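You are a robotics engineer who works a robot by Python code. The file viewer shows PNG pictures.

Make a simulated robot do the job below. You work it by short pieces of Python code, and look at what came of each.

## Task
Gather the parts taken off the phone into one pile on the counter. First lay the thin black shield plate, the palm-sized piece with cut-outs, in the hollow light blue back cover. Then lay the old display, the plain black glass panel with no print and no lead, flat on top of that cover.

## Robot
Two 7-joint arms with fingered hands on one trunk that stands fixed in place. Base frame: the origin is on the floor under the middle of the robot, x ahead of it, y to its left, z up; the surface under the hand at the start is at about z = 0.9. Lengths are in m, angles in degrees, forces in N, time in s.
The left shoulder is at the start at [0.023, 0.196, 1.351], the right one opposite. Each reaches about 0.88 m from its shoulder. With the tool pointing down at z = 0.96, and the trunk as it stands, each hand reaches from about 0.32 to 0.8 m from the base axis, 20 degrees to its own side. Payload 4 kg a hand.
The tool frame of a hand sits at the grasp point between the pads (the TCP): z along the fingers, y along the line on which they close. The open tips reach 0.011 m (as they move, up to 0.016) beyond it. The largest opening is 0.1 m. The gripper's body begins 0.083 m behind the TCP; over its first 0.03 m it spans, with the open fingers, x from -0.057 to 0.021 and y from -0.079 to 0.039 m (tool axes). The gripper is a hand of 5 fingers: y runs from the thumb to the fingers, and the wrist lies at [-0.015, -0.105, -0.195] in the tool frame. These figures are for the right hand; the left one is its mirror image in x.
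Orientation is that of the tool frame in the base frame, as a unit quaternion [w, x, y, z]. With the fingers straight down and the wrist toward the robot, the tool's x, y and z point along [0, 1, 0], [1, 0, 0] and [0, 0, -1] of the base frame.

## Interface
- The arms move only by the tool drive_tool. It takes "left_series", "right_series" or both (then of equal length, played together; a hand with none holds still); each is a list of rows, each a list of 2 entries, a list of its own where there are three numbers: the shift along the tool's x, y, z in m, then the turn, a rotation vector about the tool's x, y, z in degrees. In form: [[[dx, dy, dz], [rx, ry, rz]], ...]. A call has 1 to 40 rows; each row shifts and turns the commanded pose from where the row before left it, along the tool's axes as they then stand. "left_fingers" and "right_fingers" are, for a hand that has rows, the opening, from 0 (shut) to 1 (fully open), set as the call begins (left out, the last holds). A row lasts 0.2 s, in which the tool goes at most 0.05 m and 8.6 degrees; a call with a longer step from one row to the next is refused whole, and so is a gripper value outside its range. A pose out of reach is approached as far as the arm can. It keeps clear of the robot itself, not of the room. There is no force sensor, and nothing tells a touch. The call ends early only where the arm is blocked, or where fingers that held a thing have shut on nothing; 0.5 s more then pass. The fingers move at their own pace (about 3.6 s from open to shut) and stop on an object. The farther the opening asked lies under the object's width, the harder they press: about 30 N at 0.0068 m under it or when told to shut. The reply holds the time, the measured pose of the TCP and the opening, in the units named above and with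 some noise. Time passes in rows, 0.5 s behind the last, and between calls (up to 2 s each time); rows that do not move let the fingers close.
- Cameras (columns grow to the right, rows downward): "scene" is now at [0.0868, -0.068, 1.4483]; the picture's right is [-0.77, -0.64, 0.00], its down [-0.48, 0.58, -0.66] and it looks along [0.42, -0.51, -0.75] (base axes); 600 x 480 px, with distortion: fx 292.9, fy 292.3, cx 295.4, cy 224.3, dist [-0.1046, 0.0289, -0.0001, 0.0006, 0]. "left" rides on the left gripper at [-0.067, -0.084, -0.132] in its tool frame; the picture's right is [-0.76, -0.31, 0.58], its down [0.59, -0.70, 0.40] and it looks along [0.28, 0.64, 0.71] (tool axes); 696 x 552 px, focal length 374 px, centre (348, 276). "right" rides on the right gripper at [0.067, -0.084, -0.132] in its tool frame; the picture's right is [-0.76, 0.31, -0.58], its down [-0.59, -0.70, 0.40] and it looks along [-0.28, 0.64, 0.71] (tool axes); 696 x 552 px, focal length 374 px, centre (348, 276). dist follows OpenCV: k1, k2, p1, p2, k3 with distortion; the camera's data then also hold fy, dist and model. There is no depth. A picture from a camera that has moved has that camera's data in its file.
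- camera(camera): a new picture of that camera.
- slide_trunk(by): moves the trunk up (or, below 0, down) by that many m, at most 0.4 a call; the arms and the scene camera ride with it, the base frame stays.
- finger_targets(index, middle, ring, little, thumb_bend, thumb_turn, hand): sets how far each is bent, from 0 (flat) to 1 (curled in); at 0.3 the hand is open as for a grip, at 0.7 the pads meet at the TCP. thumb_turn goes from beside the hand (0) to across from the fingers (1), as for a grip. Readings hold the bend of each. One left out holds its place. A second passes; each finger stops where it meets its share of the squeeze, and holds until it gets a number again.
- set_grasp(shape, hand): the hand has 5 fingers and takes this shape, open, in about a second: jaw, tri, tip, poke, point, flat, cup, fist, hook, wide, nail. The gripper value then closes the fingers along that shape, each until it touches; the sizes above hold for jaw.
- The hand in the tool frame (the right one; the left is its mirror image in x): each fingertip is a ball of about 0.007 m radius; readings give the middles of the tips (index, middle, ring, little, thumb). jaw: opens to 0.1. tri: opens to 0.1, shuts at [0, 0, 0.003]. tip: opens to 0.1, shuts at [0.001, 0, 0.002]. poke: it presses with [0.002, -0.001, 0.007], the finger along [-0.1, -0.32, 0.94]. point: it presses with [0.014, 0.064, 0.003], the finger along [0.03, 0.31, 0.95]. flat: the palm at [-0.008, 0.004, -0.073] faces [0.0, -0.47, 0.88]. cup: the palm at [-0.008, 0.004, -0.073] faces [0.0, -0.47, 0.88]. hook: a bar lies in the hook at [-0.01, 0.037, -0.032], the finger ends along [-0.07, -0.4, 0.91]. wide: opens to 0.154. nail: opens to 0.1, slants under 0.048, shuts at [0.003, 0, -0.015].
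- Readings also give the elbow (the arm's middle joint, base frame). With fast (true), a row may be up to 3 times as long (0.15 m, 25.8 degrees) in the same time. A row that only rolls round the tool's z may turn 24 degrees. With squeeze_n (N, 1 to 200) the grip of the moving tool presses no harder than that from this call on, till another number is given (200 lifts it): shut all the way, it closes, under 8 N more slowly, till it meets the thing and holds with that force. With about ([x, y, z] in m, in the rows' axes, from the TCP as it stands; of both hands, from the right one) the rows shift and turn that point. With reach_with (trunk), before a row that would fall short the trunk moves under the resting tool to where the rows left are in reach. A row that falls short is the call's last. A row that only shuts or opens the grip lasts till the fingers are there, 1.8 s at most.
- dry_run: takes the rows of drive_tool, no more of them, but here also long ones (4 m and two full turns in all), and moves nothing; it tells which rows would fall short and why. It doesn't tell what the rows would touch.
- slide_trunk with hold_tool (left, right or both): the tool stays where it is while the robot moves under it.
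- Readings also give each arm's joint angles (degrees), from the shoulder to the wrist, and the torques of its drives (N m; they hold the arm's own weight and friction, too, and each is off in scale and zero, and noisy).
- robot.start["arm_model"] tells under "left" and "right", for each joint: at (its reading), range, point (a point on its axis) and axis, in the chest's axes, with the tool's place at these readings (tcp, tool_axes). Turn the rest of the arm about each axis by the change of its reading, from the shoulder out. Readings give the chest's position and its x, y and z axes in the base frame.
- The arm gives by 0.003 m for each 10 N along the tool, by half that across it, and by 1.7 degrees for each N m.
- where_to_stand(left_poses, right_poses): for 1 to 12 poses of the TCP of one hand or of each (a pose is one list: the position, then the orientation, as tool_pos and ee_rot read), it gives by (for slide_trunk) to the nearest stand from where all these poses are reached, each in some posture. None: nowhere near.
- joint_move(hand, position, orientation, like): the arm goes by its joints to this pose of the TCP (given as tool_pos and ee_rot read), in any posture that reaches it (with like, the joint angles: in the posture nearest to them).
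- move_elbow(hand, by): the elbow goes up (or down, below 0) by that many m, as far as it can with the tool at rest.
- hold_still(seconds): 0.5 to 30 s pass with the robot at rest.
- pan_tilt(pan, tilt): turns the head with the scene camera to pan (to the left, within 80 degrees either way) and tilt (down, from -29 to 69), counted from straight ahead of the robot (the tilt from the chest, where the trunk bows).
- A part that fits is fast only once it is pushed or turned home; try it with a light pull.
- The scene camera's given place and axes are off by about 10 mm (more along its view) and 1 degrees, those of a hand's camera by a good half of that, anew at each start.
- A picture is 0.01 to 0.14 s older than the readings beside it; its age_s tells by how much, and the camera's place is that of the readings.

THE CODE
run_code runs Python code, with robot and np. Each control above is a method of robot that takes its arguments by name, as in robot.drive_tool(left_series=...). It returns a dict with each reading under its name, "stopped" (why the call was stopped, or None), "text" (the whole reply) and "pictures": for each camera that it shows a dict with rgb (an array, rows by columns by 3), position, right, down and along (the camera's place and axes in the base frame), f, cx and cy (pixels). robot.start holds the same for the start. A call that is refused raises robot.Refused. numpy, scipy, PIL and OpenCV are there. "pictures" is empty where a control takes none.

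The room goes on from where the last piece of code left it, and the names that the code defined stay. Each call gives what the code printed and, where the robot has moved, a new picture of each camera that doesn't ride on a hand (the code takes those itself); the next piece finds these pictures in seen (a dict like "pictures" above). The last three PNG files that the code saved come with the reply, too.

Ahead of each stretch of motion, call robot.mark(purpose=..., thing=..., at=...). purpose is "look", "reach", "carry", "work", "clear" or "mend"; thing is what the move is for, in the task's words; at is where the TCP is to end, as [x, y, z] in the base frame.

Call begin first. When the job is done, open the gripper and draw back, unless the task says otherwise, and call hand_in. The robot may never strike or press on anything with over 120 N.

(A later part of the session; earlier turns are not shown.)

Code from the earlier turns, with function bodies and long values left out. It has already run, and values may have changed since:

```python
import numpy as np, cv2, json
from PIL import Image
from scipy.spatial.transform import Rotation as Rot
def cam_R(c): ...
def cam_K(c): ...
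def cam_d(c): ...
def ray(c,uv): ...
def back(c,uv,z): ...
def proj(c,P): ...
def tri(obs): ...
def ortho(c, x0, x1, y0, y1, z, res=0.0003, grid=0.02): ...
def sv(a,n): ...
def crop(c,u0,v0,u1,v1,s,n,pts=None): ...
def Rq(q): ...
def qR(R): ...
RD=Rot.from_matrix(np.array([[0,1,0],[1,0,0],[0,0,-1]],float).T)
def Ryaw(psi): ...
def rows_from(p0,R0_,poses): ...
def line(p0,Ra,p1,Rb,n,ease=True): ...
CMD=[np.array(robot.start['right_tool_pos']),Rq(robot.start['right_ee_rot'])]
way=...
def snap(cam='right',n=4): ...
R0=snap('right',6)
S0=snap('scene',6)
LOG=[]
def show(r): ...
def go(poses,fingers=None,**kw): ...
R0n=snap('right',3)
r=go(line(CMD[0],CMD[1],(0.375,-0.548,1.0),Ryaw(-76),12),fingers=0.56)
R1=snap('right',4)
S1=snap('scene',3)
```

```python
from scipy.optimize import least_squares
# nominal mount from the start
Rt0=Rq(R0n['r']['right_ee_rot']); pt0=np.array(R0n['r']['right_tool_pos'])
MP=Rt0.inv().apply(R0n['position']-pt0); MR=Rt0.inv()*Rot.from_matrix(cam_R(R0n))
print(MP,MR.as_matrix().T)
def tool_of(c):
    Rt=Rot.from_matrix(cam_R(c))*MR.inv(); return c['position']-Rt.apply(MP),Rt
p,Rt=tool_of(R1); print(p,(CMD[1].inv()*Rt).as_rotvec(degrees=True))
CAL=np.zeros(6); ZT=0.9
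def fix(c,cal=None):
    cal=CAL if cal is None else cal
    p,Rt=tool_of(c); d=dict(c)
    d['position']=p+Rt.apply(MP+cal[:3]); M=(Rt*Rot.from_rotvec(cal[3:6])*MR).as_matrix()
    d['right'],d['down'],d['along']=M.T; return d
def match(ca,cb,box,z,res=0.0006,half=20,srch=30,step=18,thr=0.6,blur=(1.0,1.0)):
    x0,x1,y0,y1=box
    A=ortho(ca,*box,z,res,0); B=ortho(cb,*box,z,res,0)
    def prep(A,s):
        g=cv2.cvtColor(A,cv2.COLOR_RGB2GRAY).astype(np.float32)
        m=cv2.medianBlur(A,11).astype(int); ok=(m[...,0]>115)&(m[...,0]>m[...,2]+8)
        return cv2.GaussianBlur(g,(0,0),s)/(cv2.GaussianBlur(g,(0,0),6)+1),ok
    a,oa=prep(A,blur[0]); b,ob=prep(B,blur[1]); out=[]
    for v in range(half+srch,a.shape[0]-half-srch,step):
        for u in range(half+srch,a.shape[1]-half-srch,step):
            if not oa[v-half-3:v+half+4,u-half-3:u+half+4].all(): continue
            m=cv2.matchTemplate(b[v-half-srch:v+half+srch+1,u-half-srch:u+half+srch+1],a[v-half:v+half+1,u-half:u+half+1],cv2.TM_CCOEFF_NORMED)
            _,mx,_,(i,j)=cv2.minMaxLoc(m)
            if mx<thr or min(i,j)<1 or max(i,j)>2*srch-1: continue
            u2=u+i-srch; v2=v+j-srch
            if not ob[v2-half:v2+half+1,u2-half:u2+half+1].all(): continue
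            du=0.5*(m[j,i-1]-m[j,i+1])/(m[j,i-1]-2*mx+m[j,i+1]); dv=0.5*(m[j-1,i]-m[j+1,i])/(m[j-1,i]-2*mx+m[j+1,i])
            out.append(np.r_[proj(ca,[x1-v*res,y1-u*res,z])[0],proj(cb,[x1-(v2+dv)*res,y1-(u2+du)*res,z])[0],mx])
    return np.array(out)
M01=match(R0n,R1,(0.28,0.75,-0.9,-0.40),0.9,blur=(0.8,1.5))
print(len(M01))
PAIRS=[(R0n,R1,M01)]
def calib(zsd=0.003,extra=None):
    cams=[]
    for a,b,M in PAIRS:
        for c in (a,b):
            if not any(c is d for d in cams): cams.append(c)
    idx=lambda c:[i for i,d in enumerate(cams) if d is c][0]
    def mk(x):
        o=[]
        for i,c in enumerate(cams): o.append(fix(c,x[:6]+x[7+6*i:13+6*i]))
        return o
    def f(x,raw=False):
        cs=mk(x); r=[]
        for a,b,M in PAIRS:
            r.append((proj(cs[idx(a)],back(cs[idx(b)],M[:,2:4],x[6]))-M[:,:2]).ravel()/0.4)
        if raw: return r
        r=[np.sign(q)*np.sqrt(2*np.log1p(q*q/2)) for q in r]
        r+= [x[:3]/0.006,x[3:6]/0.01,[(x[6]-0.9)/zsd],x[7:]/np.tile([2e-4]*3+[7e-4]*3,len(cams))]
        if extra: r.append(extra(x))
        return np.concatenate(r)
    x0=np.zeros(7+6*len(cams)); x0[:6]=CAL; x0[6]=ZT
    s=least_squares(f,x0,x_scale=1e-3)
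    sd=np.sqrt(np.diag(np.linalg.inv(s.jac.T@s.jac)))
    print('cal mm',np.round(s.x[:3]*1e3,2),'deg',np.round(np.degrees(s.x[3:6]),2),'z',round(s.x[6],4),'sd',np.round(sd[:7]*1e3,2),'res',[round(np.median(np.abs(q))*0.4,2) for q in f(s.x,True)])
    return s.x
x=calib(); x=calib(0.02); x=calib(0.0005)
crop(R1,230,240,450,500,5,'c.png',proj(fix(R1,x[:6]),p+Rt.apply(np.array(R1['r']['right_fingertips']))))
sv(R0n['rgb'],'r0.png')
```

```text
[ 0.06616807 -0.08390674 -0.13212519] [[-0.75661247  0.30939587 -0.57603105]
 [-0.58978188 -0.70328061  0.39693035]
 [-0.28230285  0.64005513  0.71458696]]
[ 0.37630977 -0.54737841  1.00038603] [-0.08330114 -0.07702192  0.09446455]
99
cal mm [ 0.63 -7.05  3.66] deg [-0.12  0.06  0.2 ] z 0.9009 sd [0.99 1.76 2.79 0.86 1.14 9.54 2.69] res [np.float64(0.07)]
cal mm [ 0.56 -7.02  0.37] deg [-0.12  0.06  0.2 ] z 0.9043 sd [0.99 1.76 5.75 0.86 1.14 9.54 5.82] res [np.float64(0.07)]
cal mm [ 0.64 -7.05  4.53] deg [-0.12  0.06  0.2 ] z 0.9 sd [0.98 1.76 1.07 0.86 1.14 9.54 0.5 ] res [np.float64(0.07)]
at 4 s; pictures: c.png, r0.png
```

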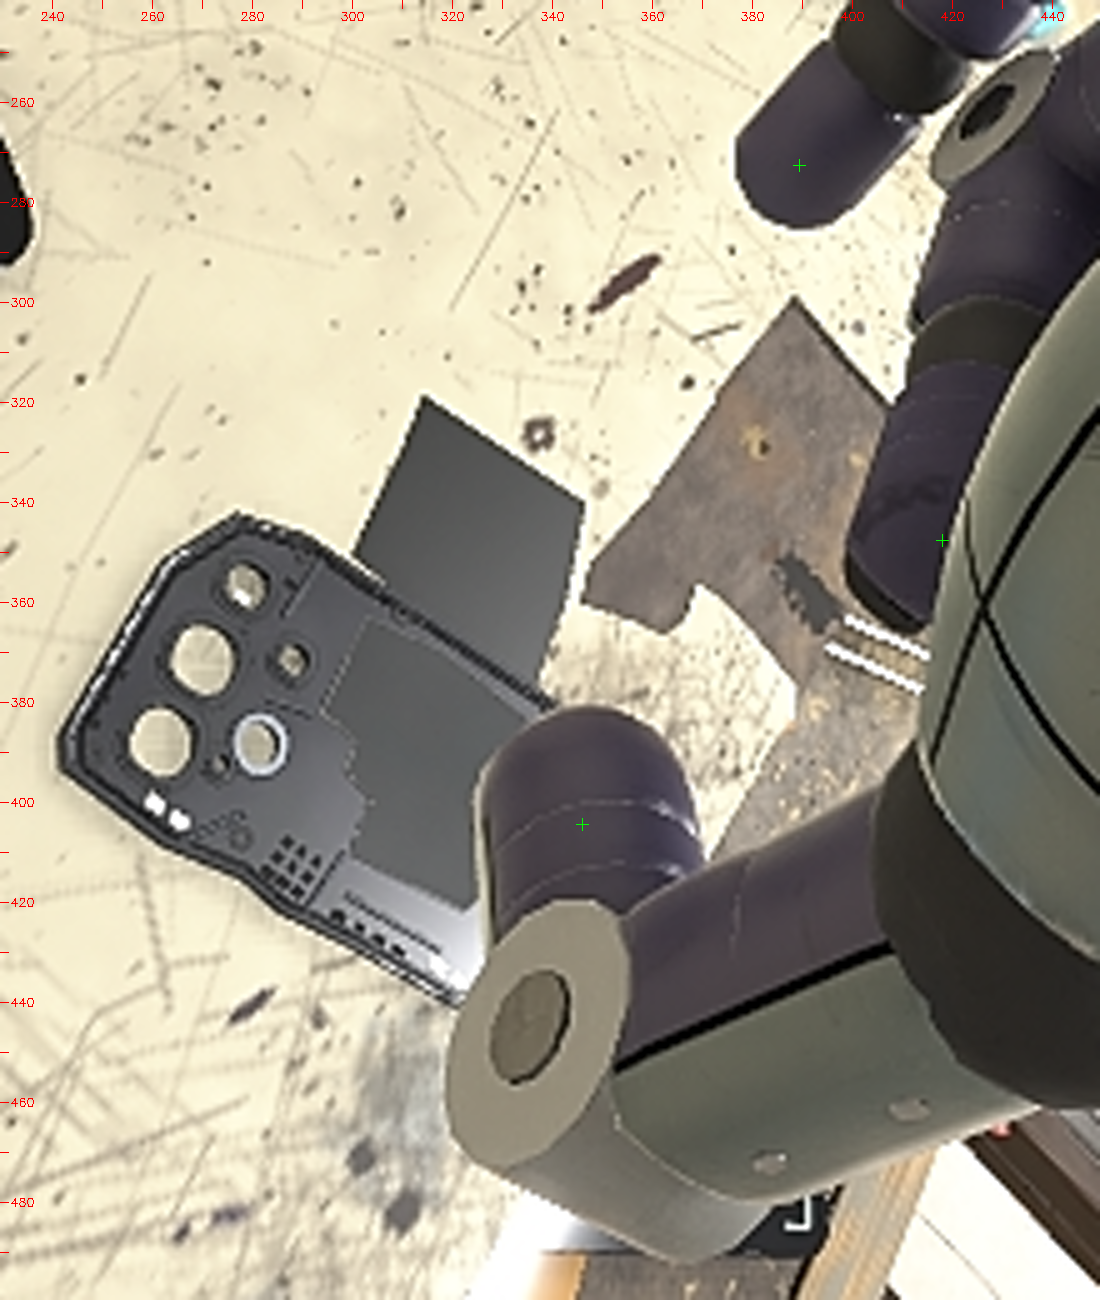

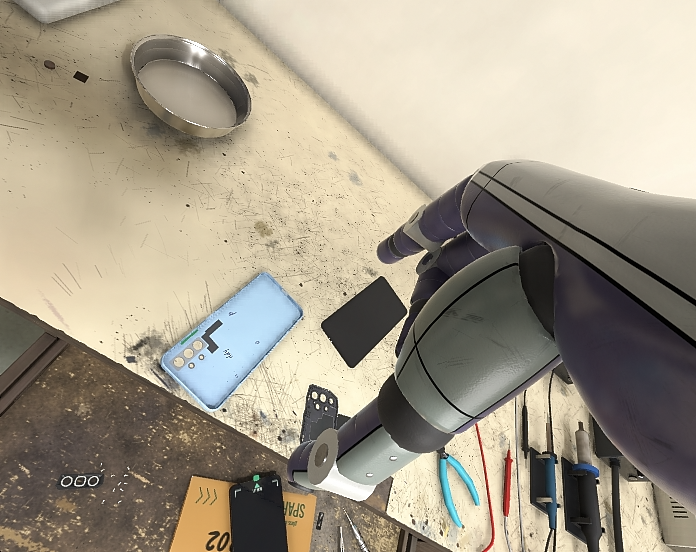

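```python
CAL=x[:6].copy(); ZT=0.9
F0=fix(R0n,x[:6]+x[7:13]); F1=fix(R1,x[:6]+x[13:19])
print(x[7:])
sv(ortho(F1,0.30,0.40,-0.63,-0.51,0.9015,0.0001,0.01),'a.png')
crop(R1,25,70,255,335,5,'b.png')
crop(R1,0,340,200,552,6,'c.png')
```

```text
[-4.65475628e-06 -4.35557544e-06 -3.36370986e-06  6.02623308e-06
 -1.37701634e-04  1.03246023e-04  5.36864530e-06 -3.48029690e-06
  8.39816171e-06 -1.59740334e-05  1.42849633e-04 -8.64534275e-05]
at 4 s; pictures: a.png, b.png, c.png
```

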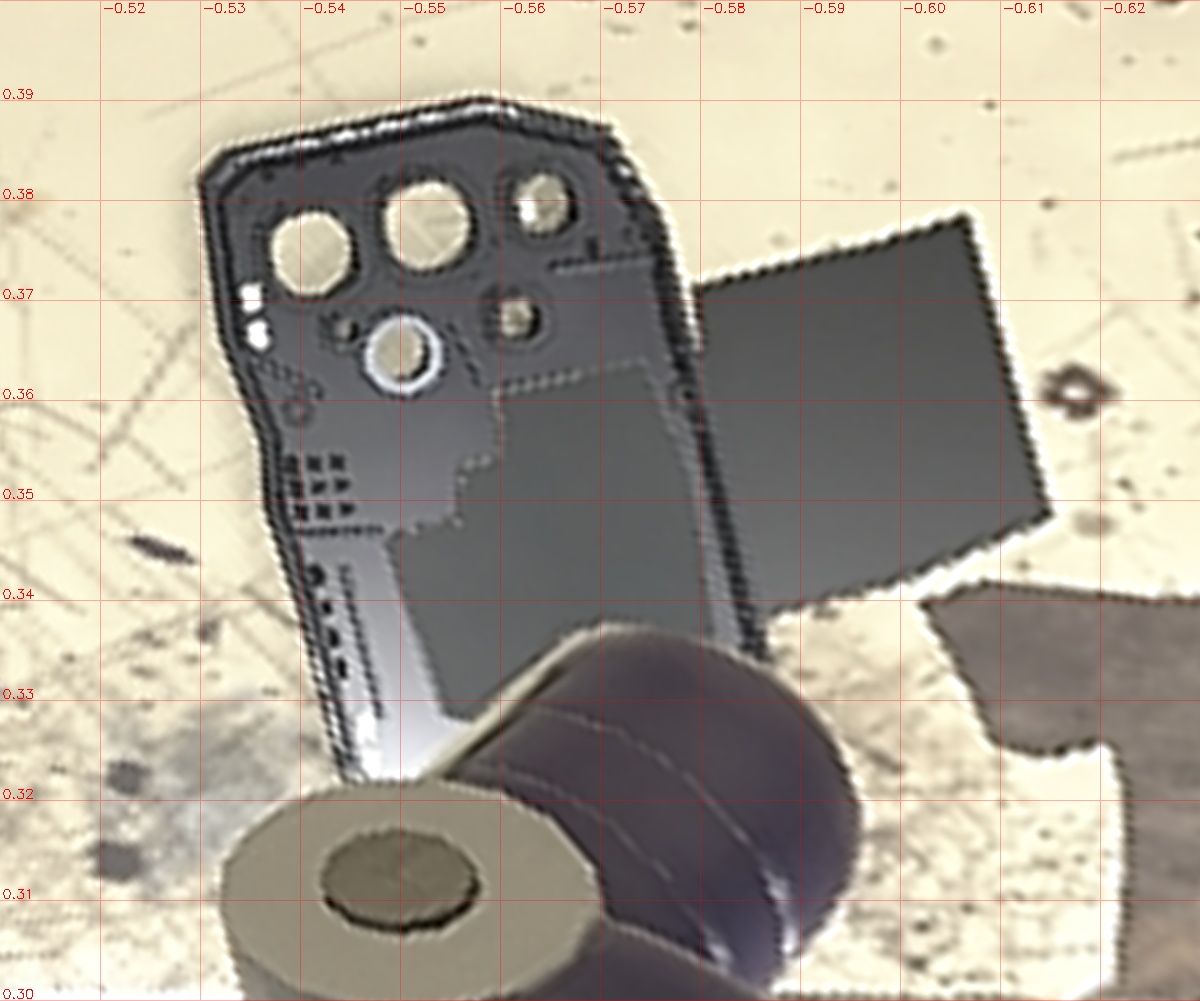

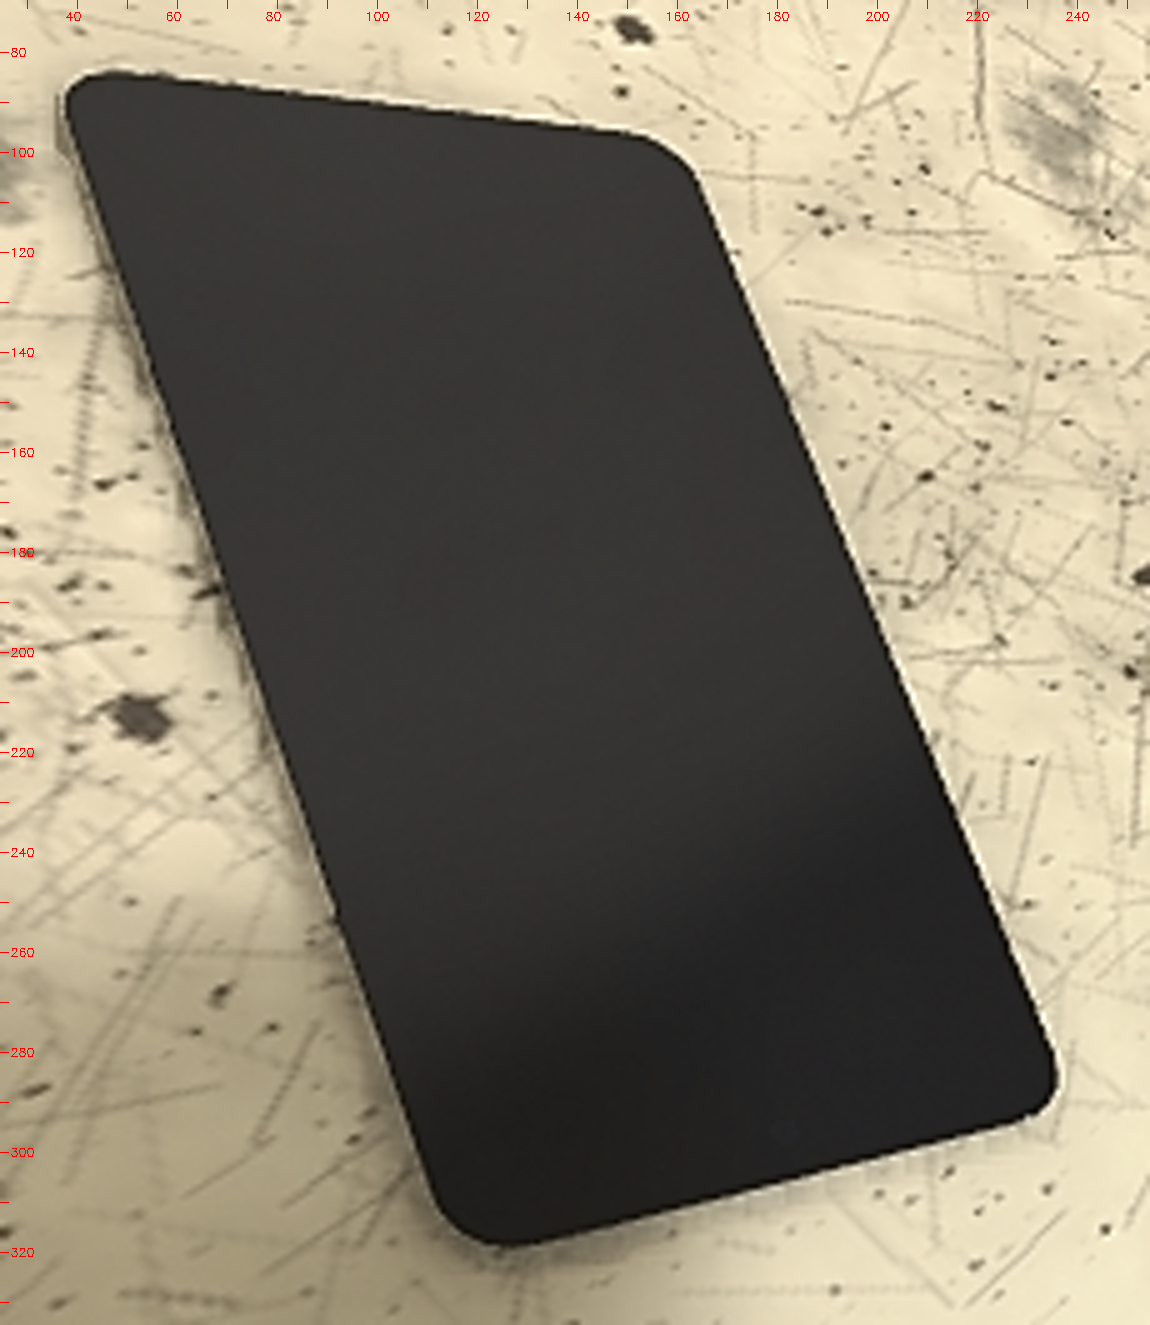

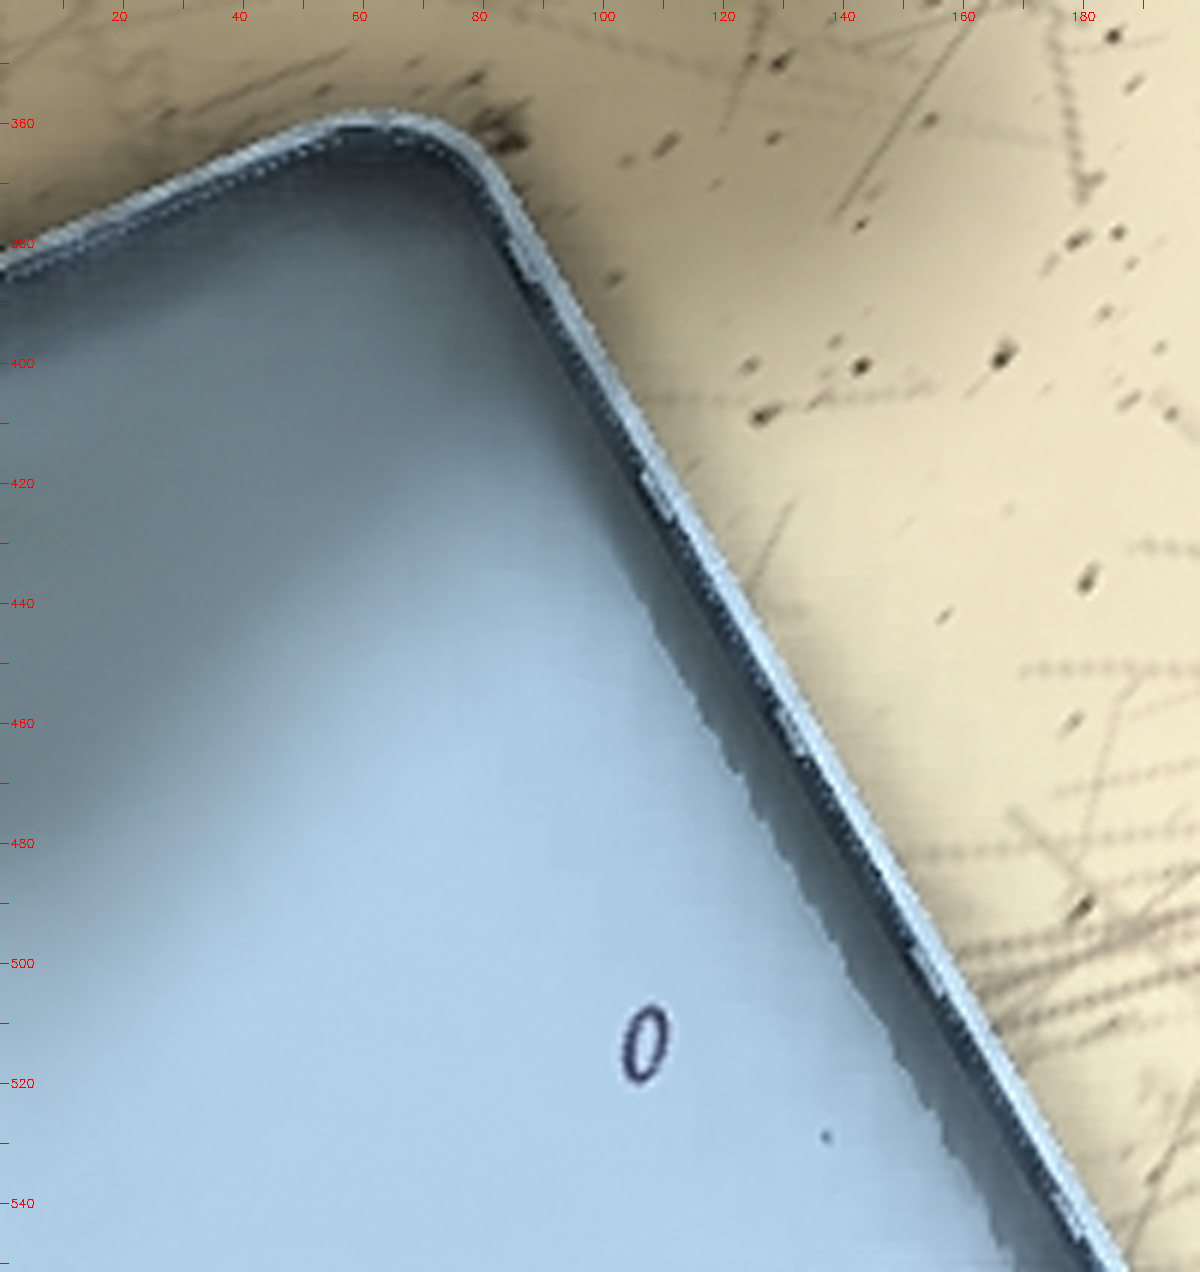

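```python
# refine the scene camera against calibrated hand view
def pose_adj(c,d):
    o=dict(c); o['position']=np.array(c['position'])+d[:3]; M=(Rot.from_rotvec(d[3:])*Rot.from_matrix(cam_R(c))).as_matrix(); o['right'],o['down'],o['along']=M.T; return o
SD=np.zeros(6)
for it in range(2):
    Ma=match(pose_adj(S1,SD),F0,(0.26,0.78,-0.8,0.0),0.9,res=0.001,half=18,srch=28 if it==0 else 6,step=12,thr=0.6,blur=(1,2.2))
    Mb=match(pose_adj(S0,SD),F1,(0.26,0.78,-0.95,-0.4),0.9,res=0.001,half=18,srch=28 if it==0 else 6,step=12,thr=0.6,blur=(1,2.5))
    P=np.r_[back(F0,Ma[:,2:4],0.9),back(F1,Mb[:,2:4],0.9)]; uv=np.r_[Ma[:,:2],Mb[:,:2]]
    s=least_squares(lambda d:np.r_[(proj(pose_adj(S0,d),P)-uv).ravel()/0.3,d[:3]/0.015,d[3:]/0.02],SD,loss='cauchy' if it else 'soft_l1',x_scale=1e-3); SD=s.x
    print(len(Ma),len(Mb),np.round(SD,4),np.median(np.abs(s.fun))*0.3)
FS=pose_adj(S0,SD)
sv(ortho(FS,0.30,0.40,-0.63,-0.51,0.9015,0.0001,0.01),'a.png')
sv(ortho(F0,0.30,0.40,-0.63,-0.51,0.9015,0.0001,0.01),'b.png')
def sweep(ca,cb,xc,yc,h,zs=np.arange(0.897,0.912,0.0002),bl=(1,3)):
    sc=[]
    for z in zs:
        a=cv2.GaussianBlur(ortho(ca,xc-h,xc+h,yc-h,yc+h,z,0.0002,0).astype(np.float32).mean(2),(0,0),bl[0]); b=cv2.GaussianBlur(ortho(cb,xc-h,xc+h,yc-h,yc+h,z,0.0002,0).astype(np.float32).mean(2),(0,0),bl[1])
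        sc.append(np.corrcoef(a.ravel(),b.ravel())[0,1])
    i=np.argmax(sc); return round(zs[i],4),round(sc[i],3)
print('holes',sweep(F0,F1,0.373,-0.552,0.011))
print('counter',sweep(F0,F1,0.345,-0.52,0.01),sweep(F0,F1,0.42,-0.55,0.012))
print('disp far',sweep(F0,F1,0.58,-0.64,0.01),'disp near',sweep(F0,F1,0.437,-0.577,0.01),sweep(F0,F1,0.463,-0.515,0.01))
print('cover',sweep(F0,F1,0.46,-0.478,0.007),'floor',sweep(F0,F1,0.393,-0.451,0.005))
print('tab',sweep(FS,F1,0.376,-0.605,0.01,bl=(1,6)),'body',sweep(FS,F1,0.38,-0.55,0.018,bl=(1,6)))
sv(ortho(F0,0.29,0.49,-0.50,-0.36,0.908,0.00018,0.01),'c.png')
```

```text
617 225 [-0.0017  0.0096  0.0139 -0.0145  0.0086  0.0004] 0.07539675111641486
669 280 [-0.0016  0.0099  0.0134 -0.015   0.0085  0.0001] 0.06013685155062376
holes (np.float64(0.9004), np.float64(0.859))
counter (np.float64(0.9002), np.float64(0.95)) (np.float64(0.9), np.float64(0.85))
disp far (np.float64(0.897), np.float64(0.463)) disp near (np.float64(0.9018), np.float64(0.984)) (np.float64(0.9016), np.float64(0.955))
cover (np.float64(0.9088), np.float64(0.864)) floor (np.float64(0.901), np.float64(0.931))
tab (np.float64(0.8998), np.float64(0.986)) body (np.float64(0.901), np.float64(0.958))
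at 4 s; pictures: a.png, b.png, c.png
```

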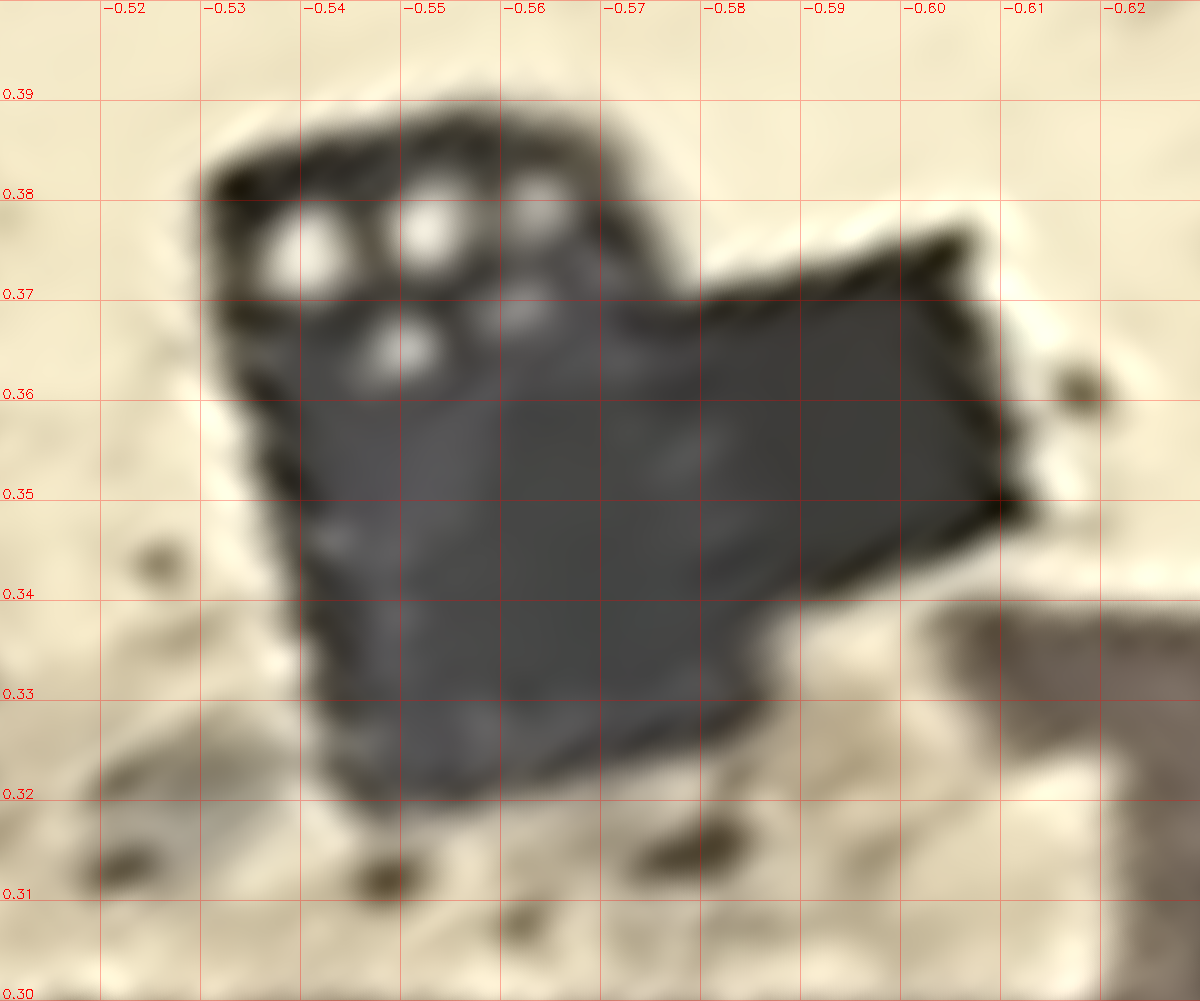

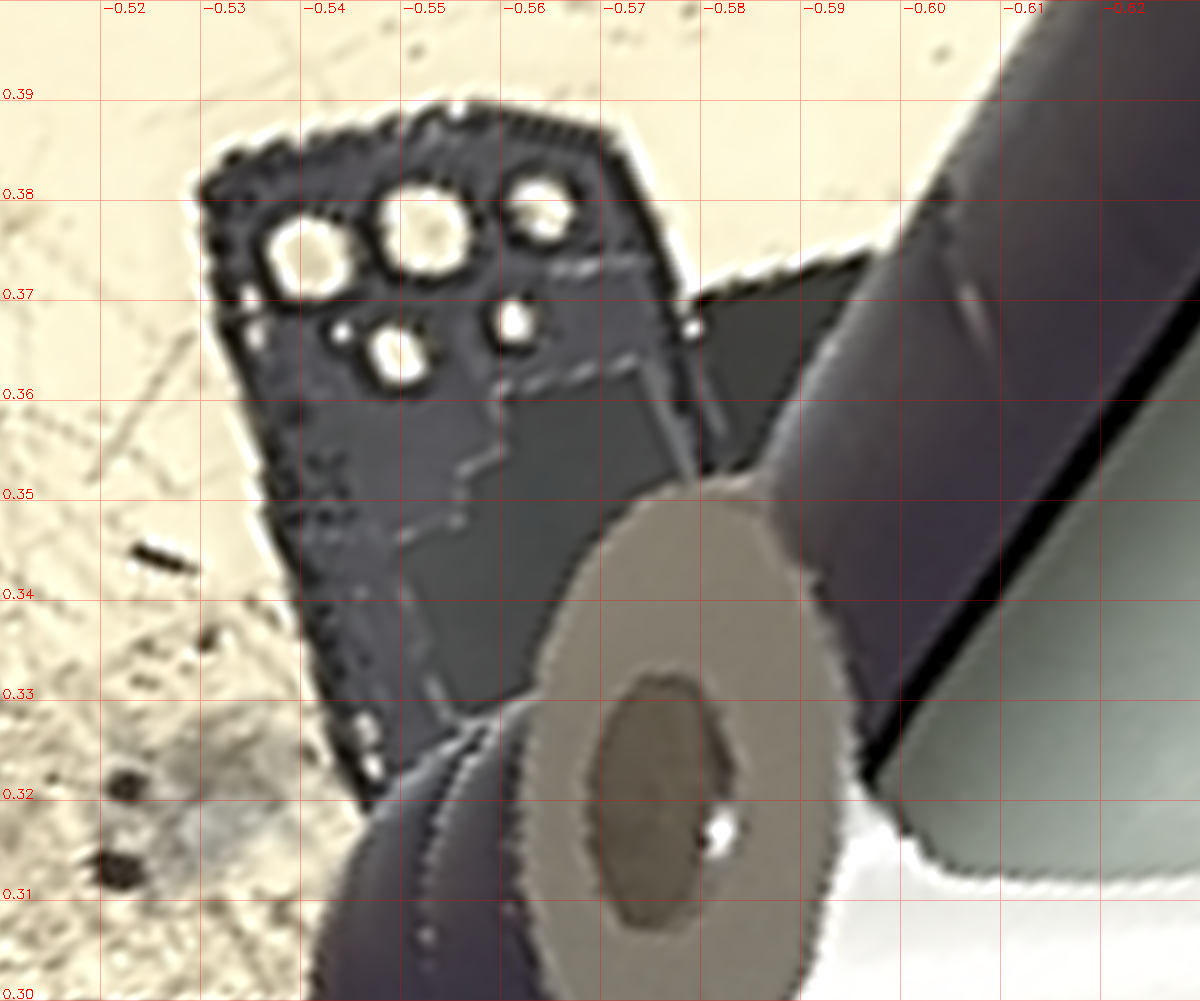

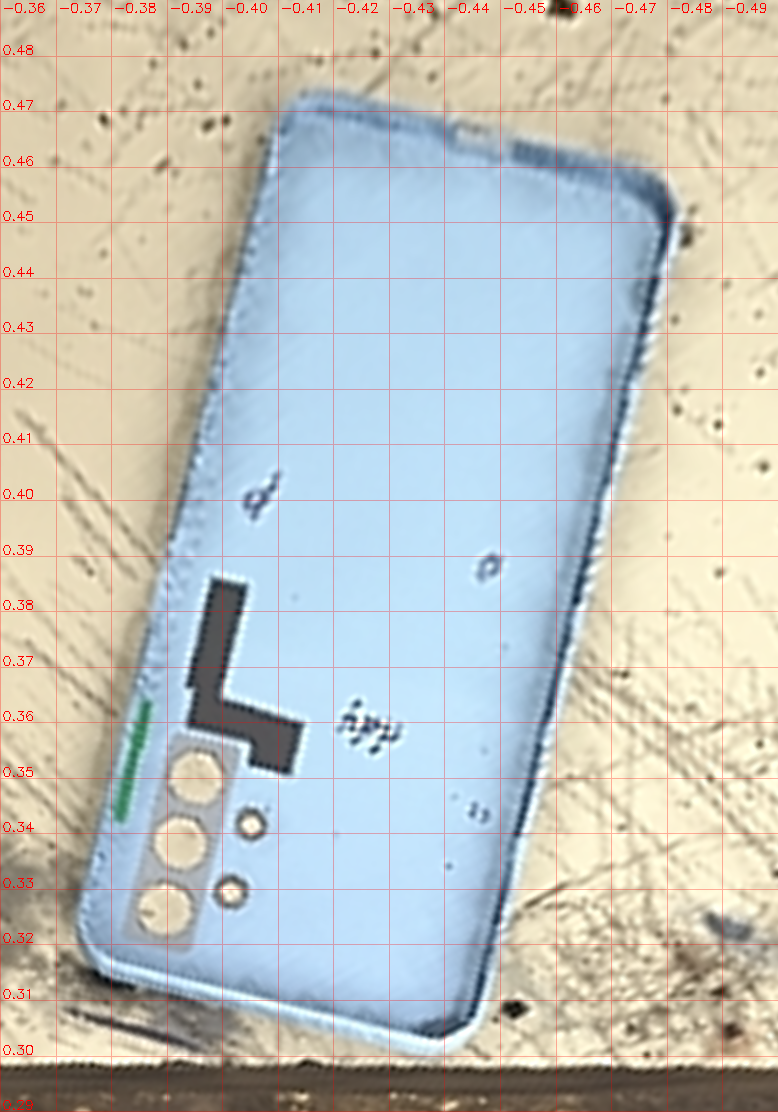

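```python
def toolcam(c):
    d=dict(c); d['position']=MP+CAL[:3]; M=(Rot.from_rotvec(CAL[3:6])*MR).as_matrix(); d['right'],d['down'],d['along']=M.T; return d
def side(c,xp=0.0,y0=-0.075,y1=0.075,z0=-0.05,z1=0.02,res=0.0001,tips=None,gain=1.0):
    d=toolcam(c); ys=np.arange(y0,y1,res); zs=np.arange(z0,z1,res); Y,Z=np.meshgrid(ys,zs)
    uv=proj(d,np.c_[np.full(Y.size,xp),Y.ravel(),Z.ravel()]).astype(np.float32)
    o=cv2.remap(np.ascontiguousarray(c['rgb']),uv[:,0].reshape(Y.shape),uv[:,1].reshape(Y.shape),cv2.INTER_CUBIC)
    o=(255*(o/255.)**gain).astype(np.uint8); g=o.copy()
    for y in np.arange(np.ceil(y0/0.01)*0.01,y1,0.01):
        u=int((y-y0)/res); cv2.line(g,(u,0),(u,o.shape[0]),(255,0,0),1); cv2.putText(o,'%d'%round(y*1e3),(u+2,12),0,0.45,(255,0,0),1)
    for z in np.arange(np.ceil(z0/0.01)*0.01,z1,0.01):
        v=int((z-z0)/res); cv2.line(g,(0,v),(o.shape[1],v),(255,0,0),1); cv2.putText(o,'%d'%round(z*1e3),(2,v-2),0,0.45,(255,0,0),1)
    if tips is not None:
        for t in (tips[0],tips[4]): cv2.circle(g,(int((t[1]-y0)/res),int((t[2]-z0)/res)),int(0.007/res),(0,255,0),2); cv2.drawMarker(o,(int((t[1]-y0)/res),int((t[2]-z0)/res)),(0,255,0),0,10)
    return cv2.addWeighted(o,0.7,g,0.3,0)
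sv(np.r_[side(R0n,0.0,tips=R0n['r']['right_fingertips'],gain=0.7),side(R1,0.0,tips=R1['r']['right_fingertips'],gain=0.7)],'a.png')
def zoom(c,u0,v0,u1,v1,s,gain=0.7): return (255*(cv2.resize(np.ascontiguousarray(c['rgb'][v0:v1,u0:u1]),None,fx=s,fy=s,interpolation=cv2.INTER_CUBIC)/255.)**gain).astype(np.uint8)
sv(np.concatenate([np.r_[zoom(R0n,275,415,385,510,7),zoom(R0n,360,185,470,280,7)],np.r_[zoom(R1,300,375,410,470,7),zoom(R1,360,200,470,295,7)]],1),'b.png')
sv(zoom(S1,295,135,385,205,14),'c.png')
```

```text
at 4 s; pictures: a.png, b.png, c.png
```

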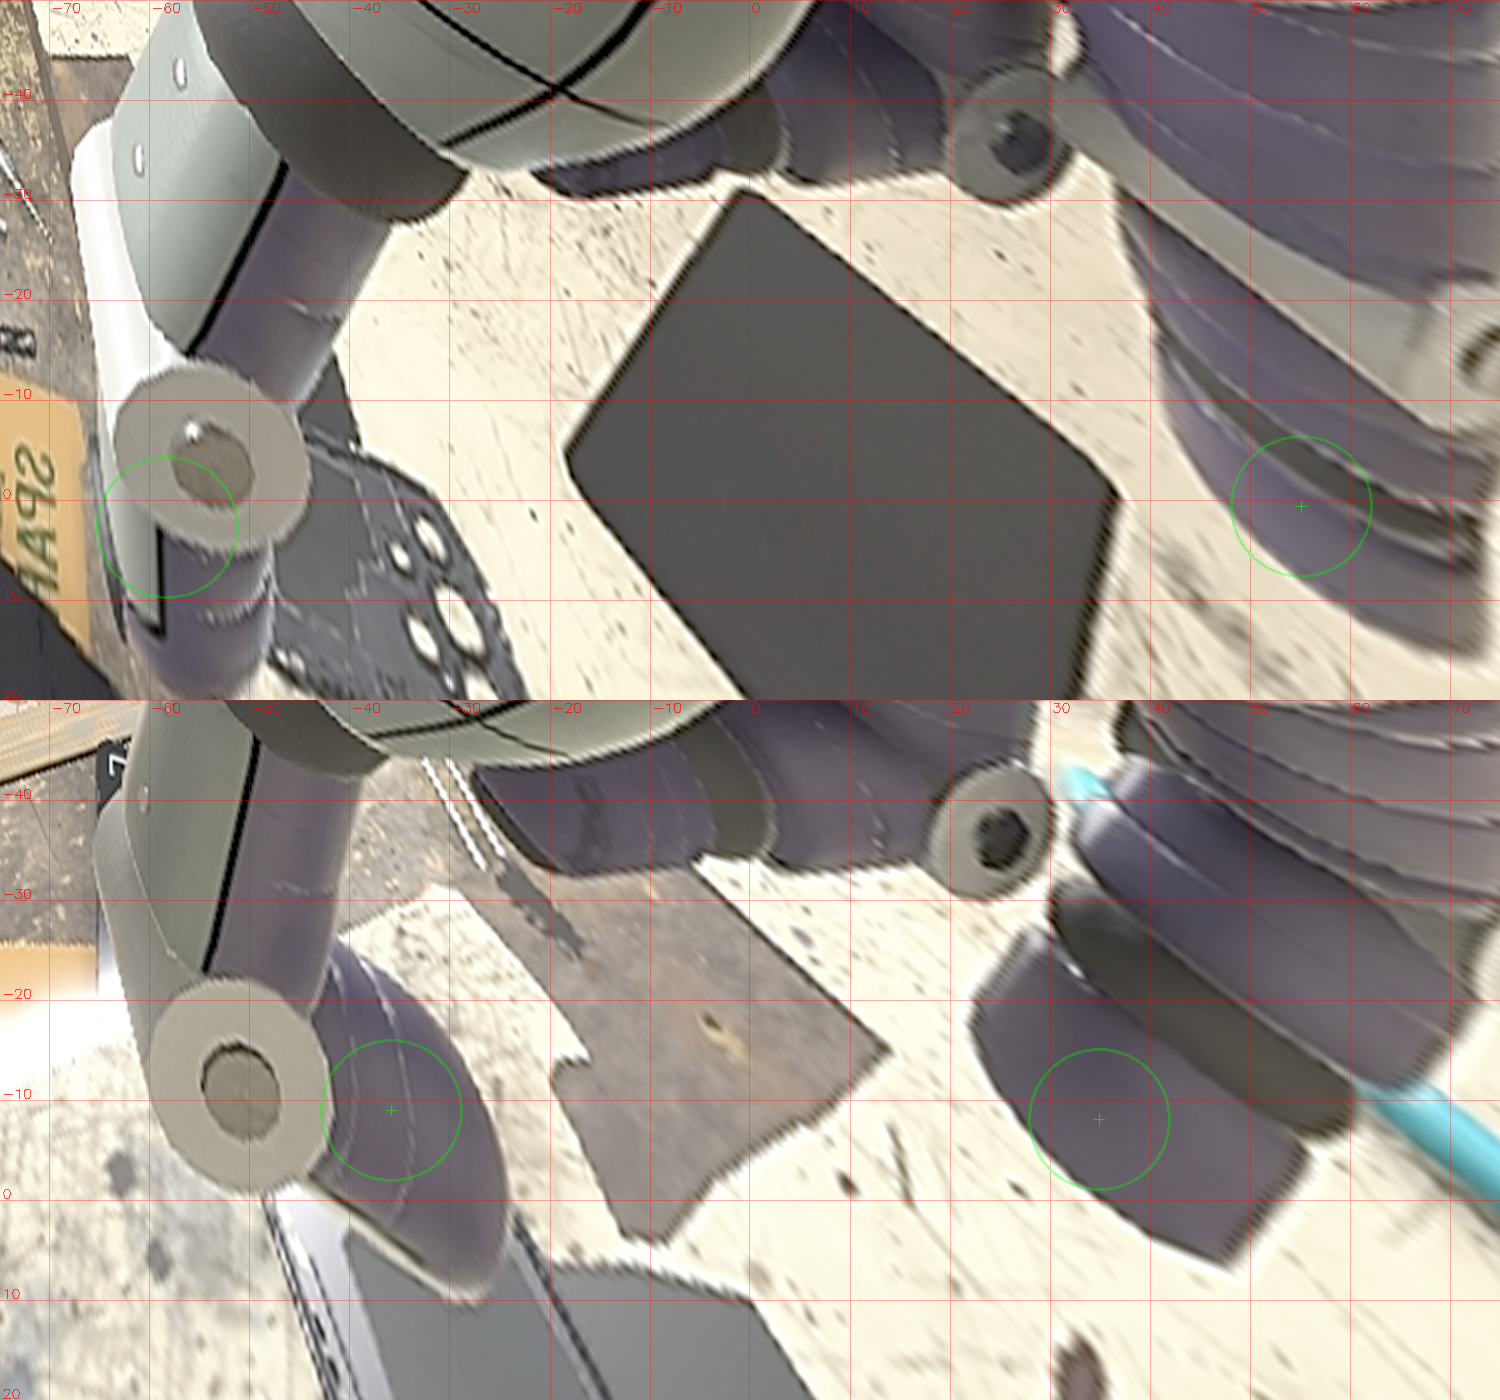

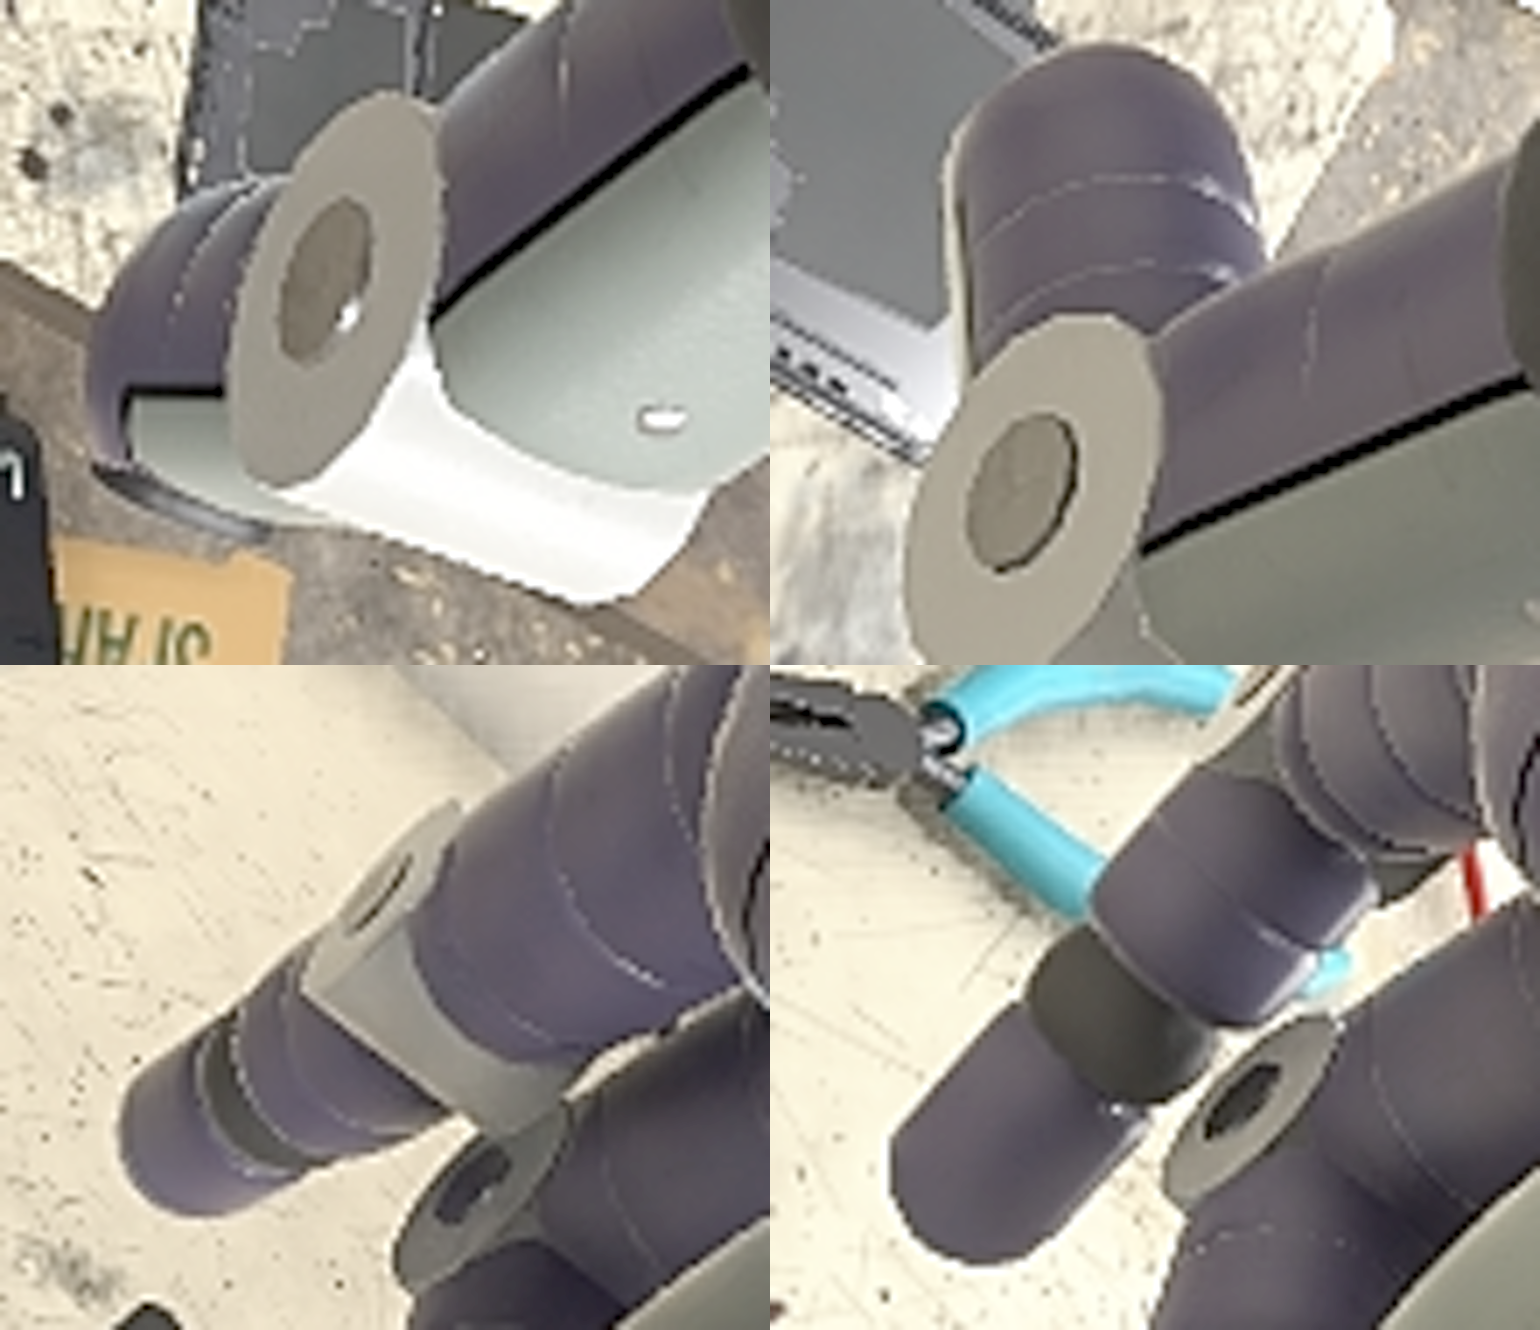

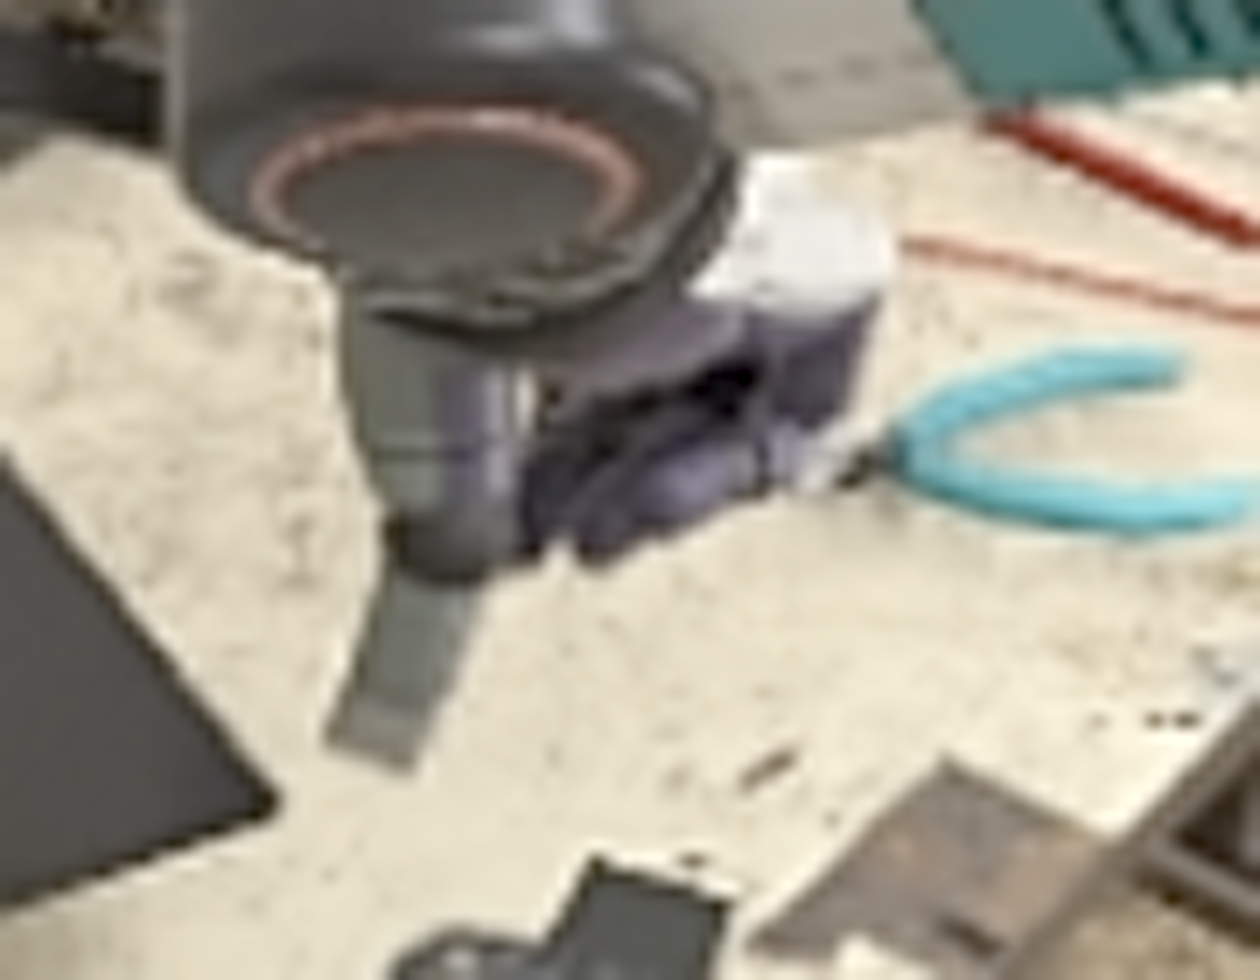

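```python
G1=np.array([0.3729,-0.5540]); PS1=-78
r=go(line(CMD[0],CMD[1],(G1[0]-0.0005,G1[1]-0.0005,0.912),Ryaw(PS1),6),fingers=0.48)
R2=snap('right',4); R2['r']=r
p,Rt=tool_of(R2); print(p,(CMD[1].inv()*Rt).as_rotvec(degrees=True))
F2=fix(R2)
def tipsw(c):
    p,Rt=tool_of(c); return p+Rt.apply(np.array(c['r']['right_fingertips']))[[0,4]]
def ov(c,box,z,res,pts,name,grid=0.01,rad=0.007):
    o=ortho(c,*box,z,res,grid)
    for q in pts:
        ce=(int((box[3]-q[1])/res),int((box[1]-q[0])/res)); cv2.drawMarker(o,ce,(0,255,0),0,12,1)
        if rad: cv2.circle(o,ce,int(rad/res),(0,255,0),1)
    sv(o,name)
print(tipsw(R2))
ov(F2,(0.30,0.40,-0.63,-0.51),0.9015,0.0001,tipsw(R2),'a.png'); sv(R2['rgb'],'r2.png')
```

```text
t 6.2 stopped None
 pos [0.3723, -0.5537, 0.9118] cmd [ 0.3724 -0.5545  0.912 ] rot err [-0.22 -0.14 -0.17]
  right_finger_gap 0.0476
  right_bend [0.59, 0.91, 0.94, 0.96, 0.41, 1.0]
  right_fingertips [[0.0012, 0.0316, -0.0139], [-0.0093, -0.0113, -0.0338], [-0.0233, -0.0161, -0.0415], [-0.0329, -0.0155, -0.0491], [0.0008, -0.0311, -0.0121]]
  right_joint angles [28.7, 79.5, -62.5, 99.8, 33.9, -71.5, 117.3]
  right_joint torques [5.92, 20.85, 6.18, 0.89, -0.73, -0.37, 0.04]
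  right_elbow [0.0778, -0.5286, 1.2799]
  chest position [0.005, -0.0, 1.3505]
[ 0.37274563 -0.55327194  0.91226306] [-0.39708289 -0.1757991   0.04276838]
[[ 0.38048842 -0.5838338   0.92637801]
 [ 0.36710367 -0.52259206  0.92414469]]
at 6 s; pictures: scene, a.png, r2.png
```

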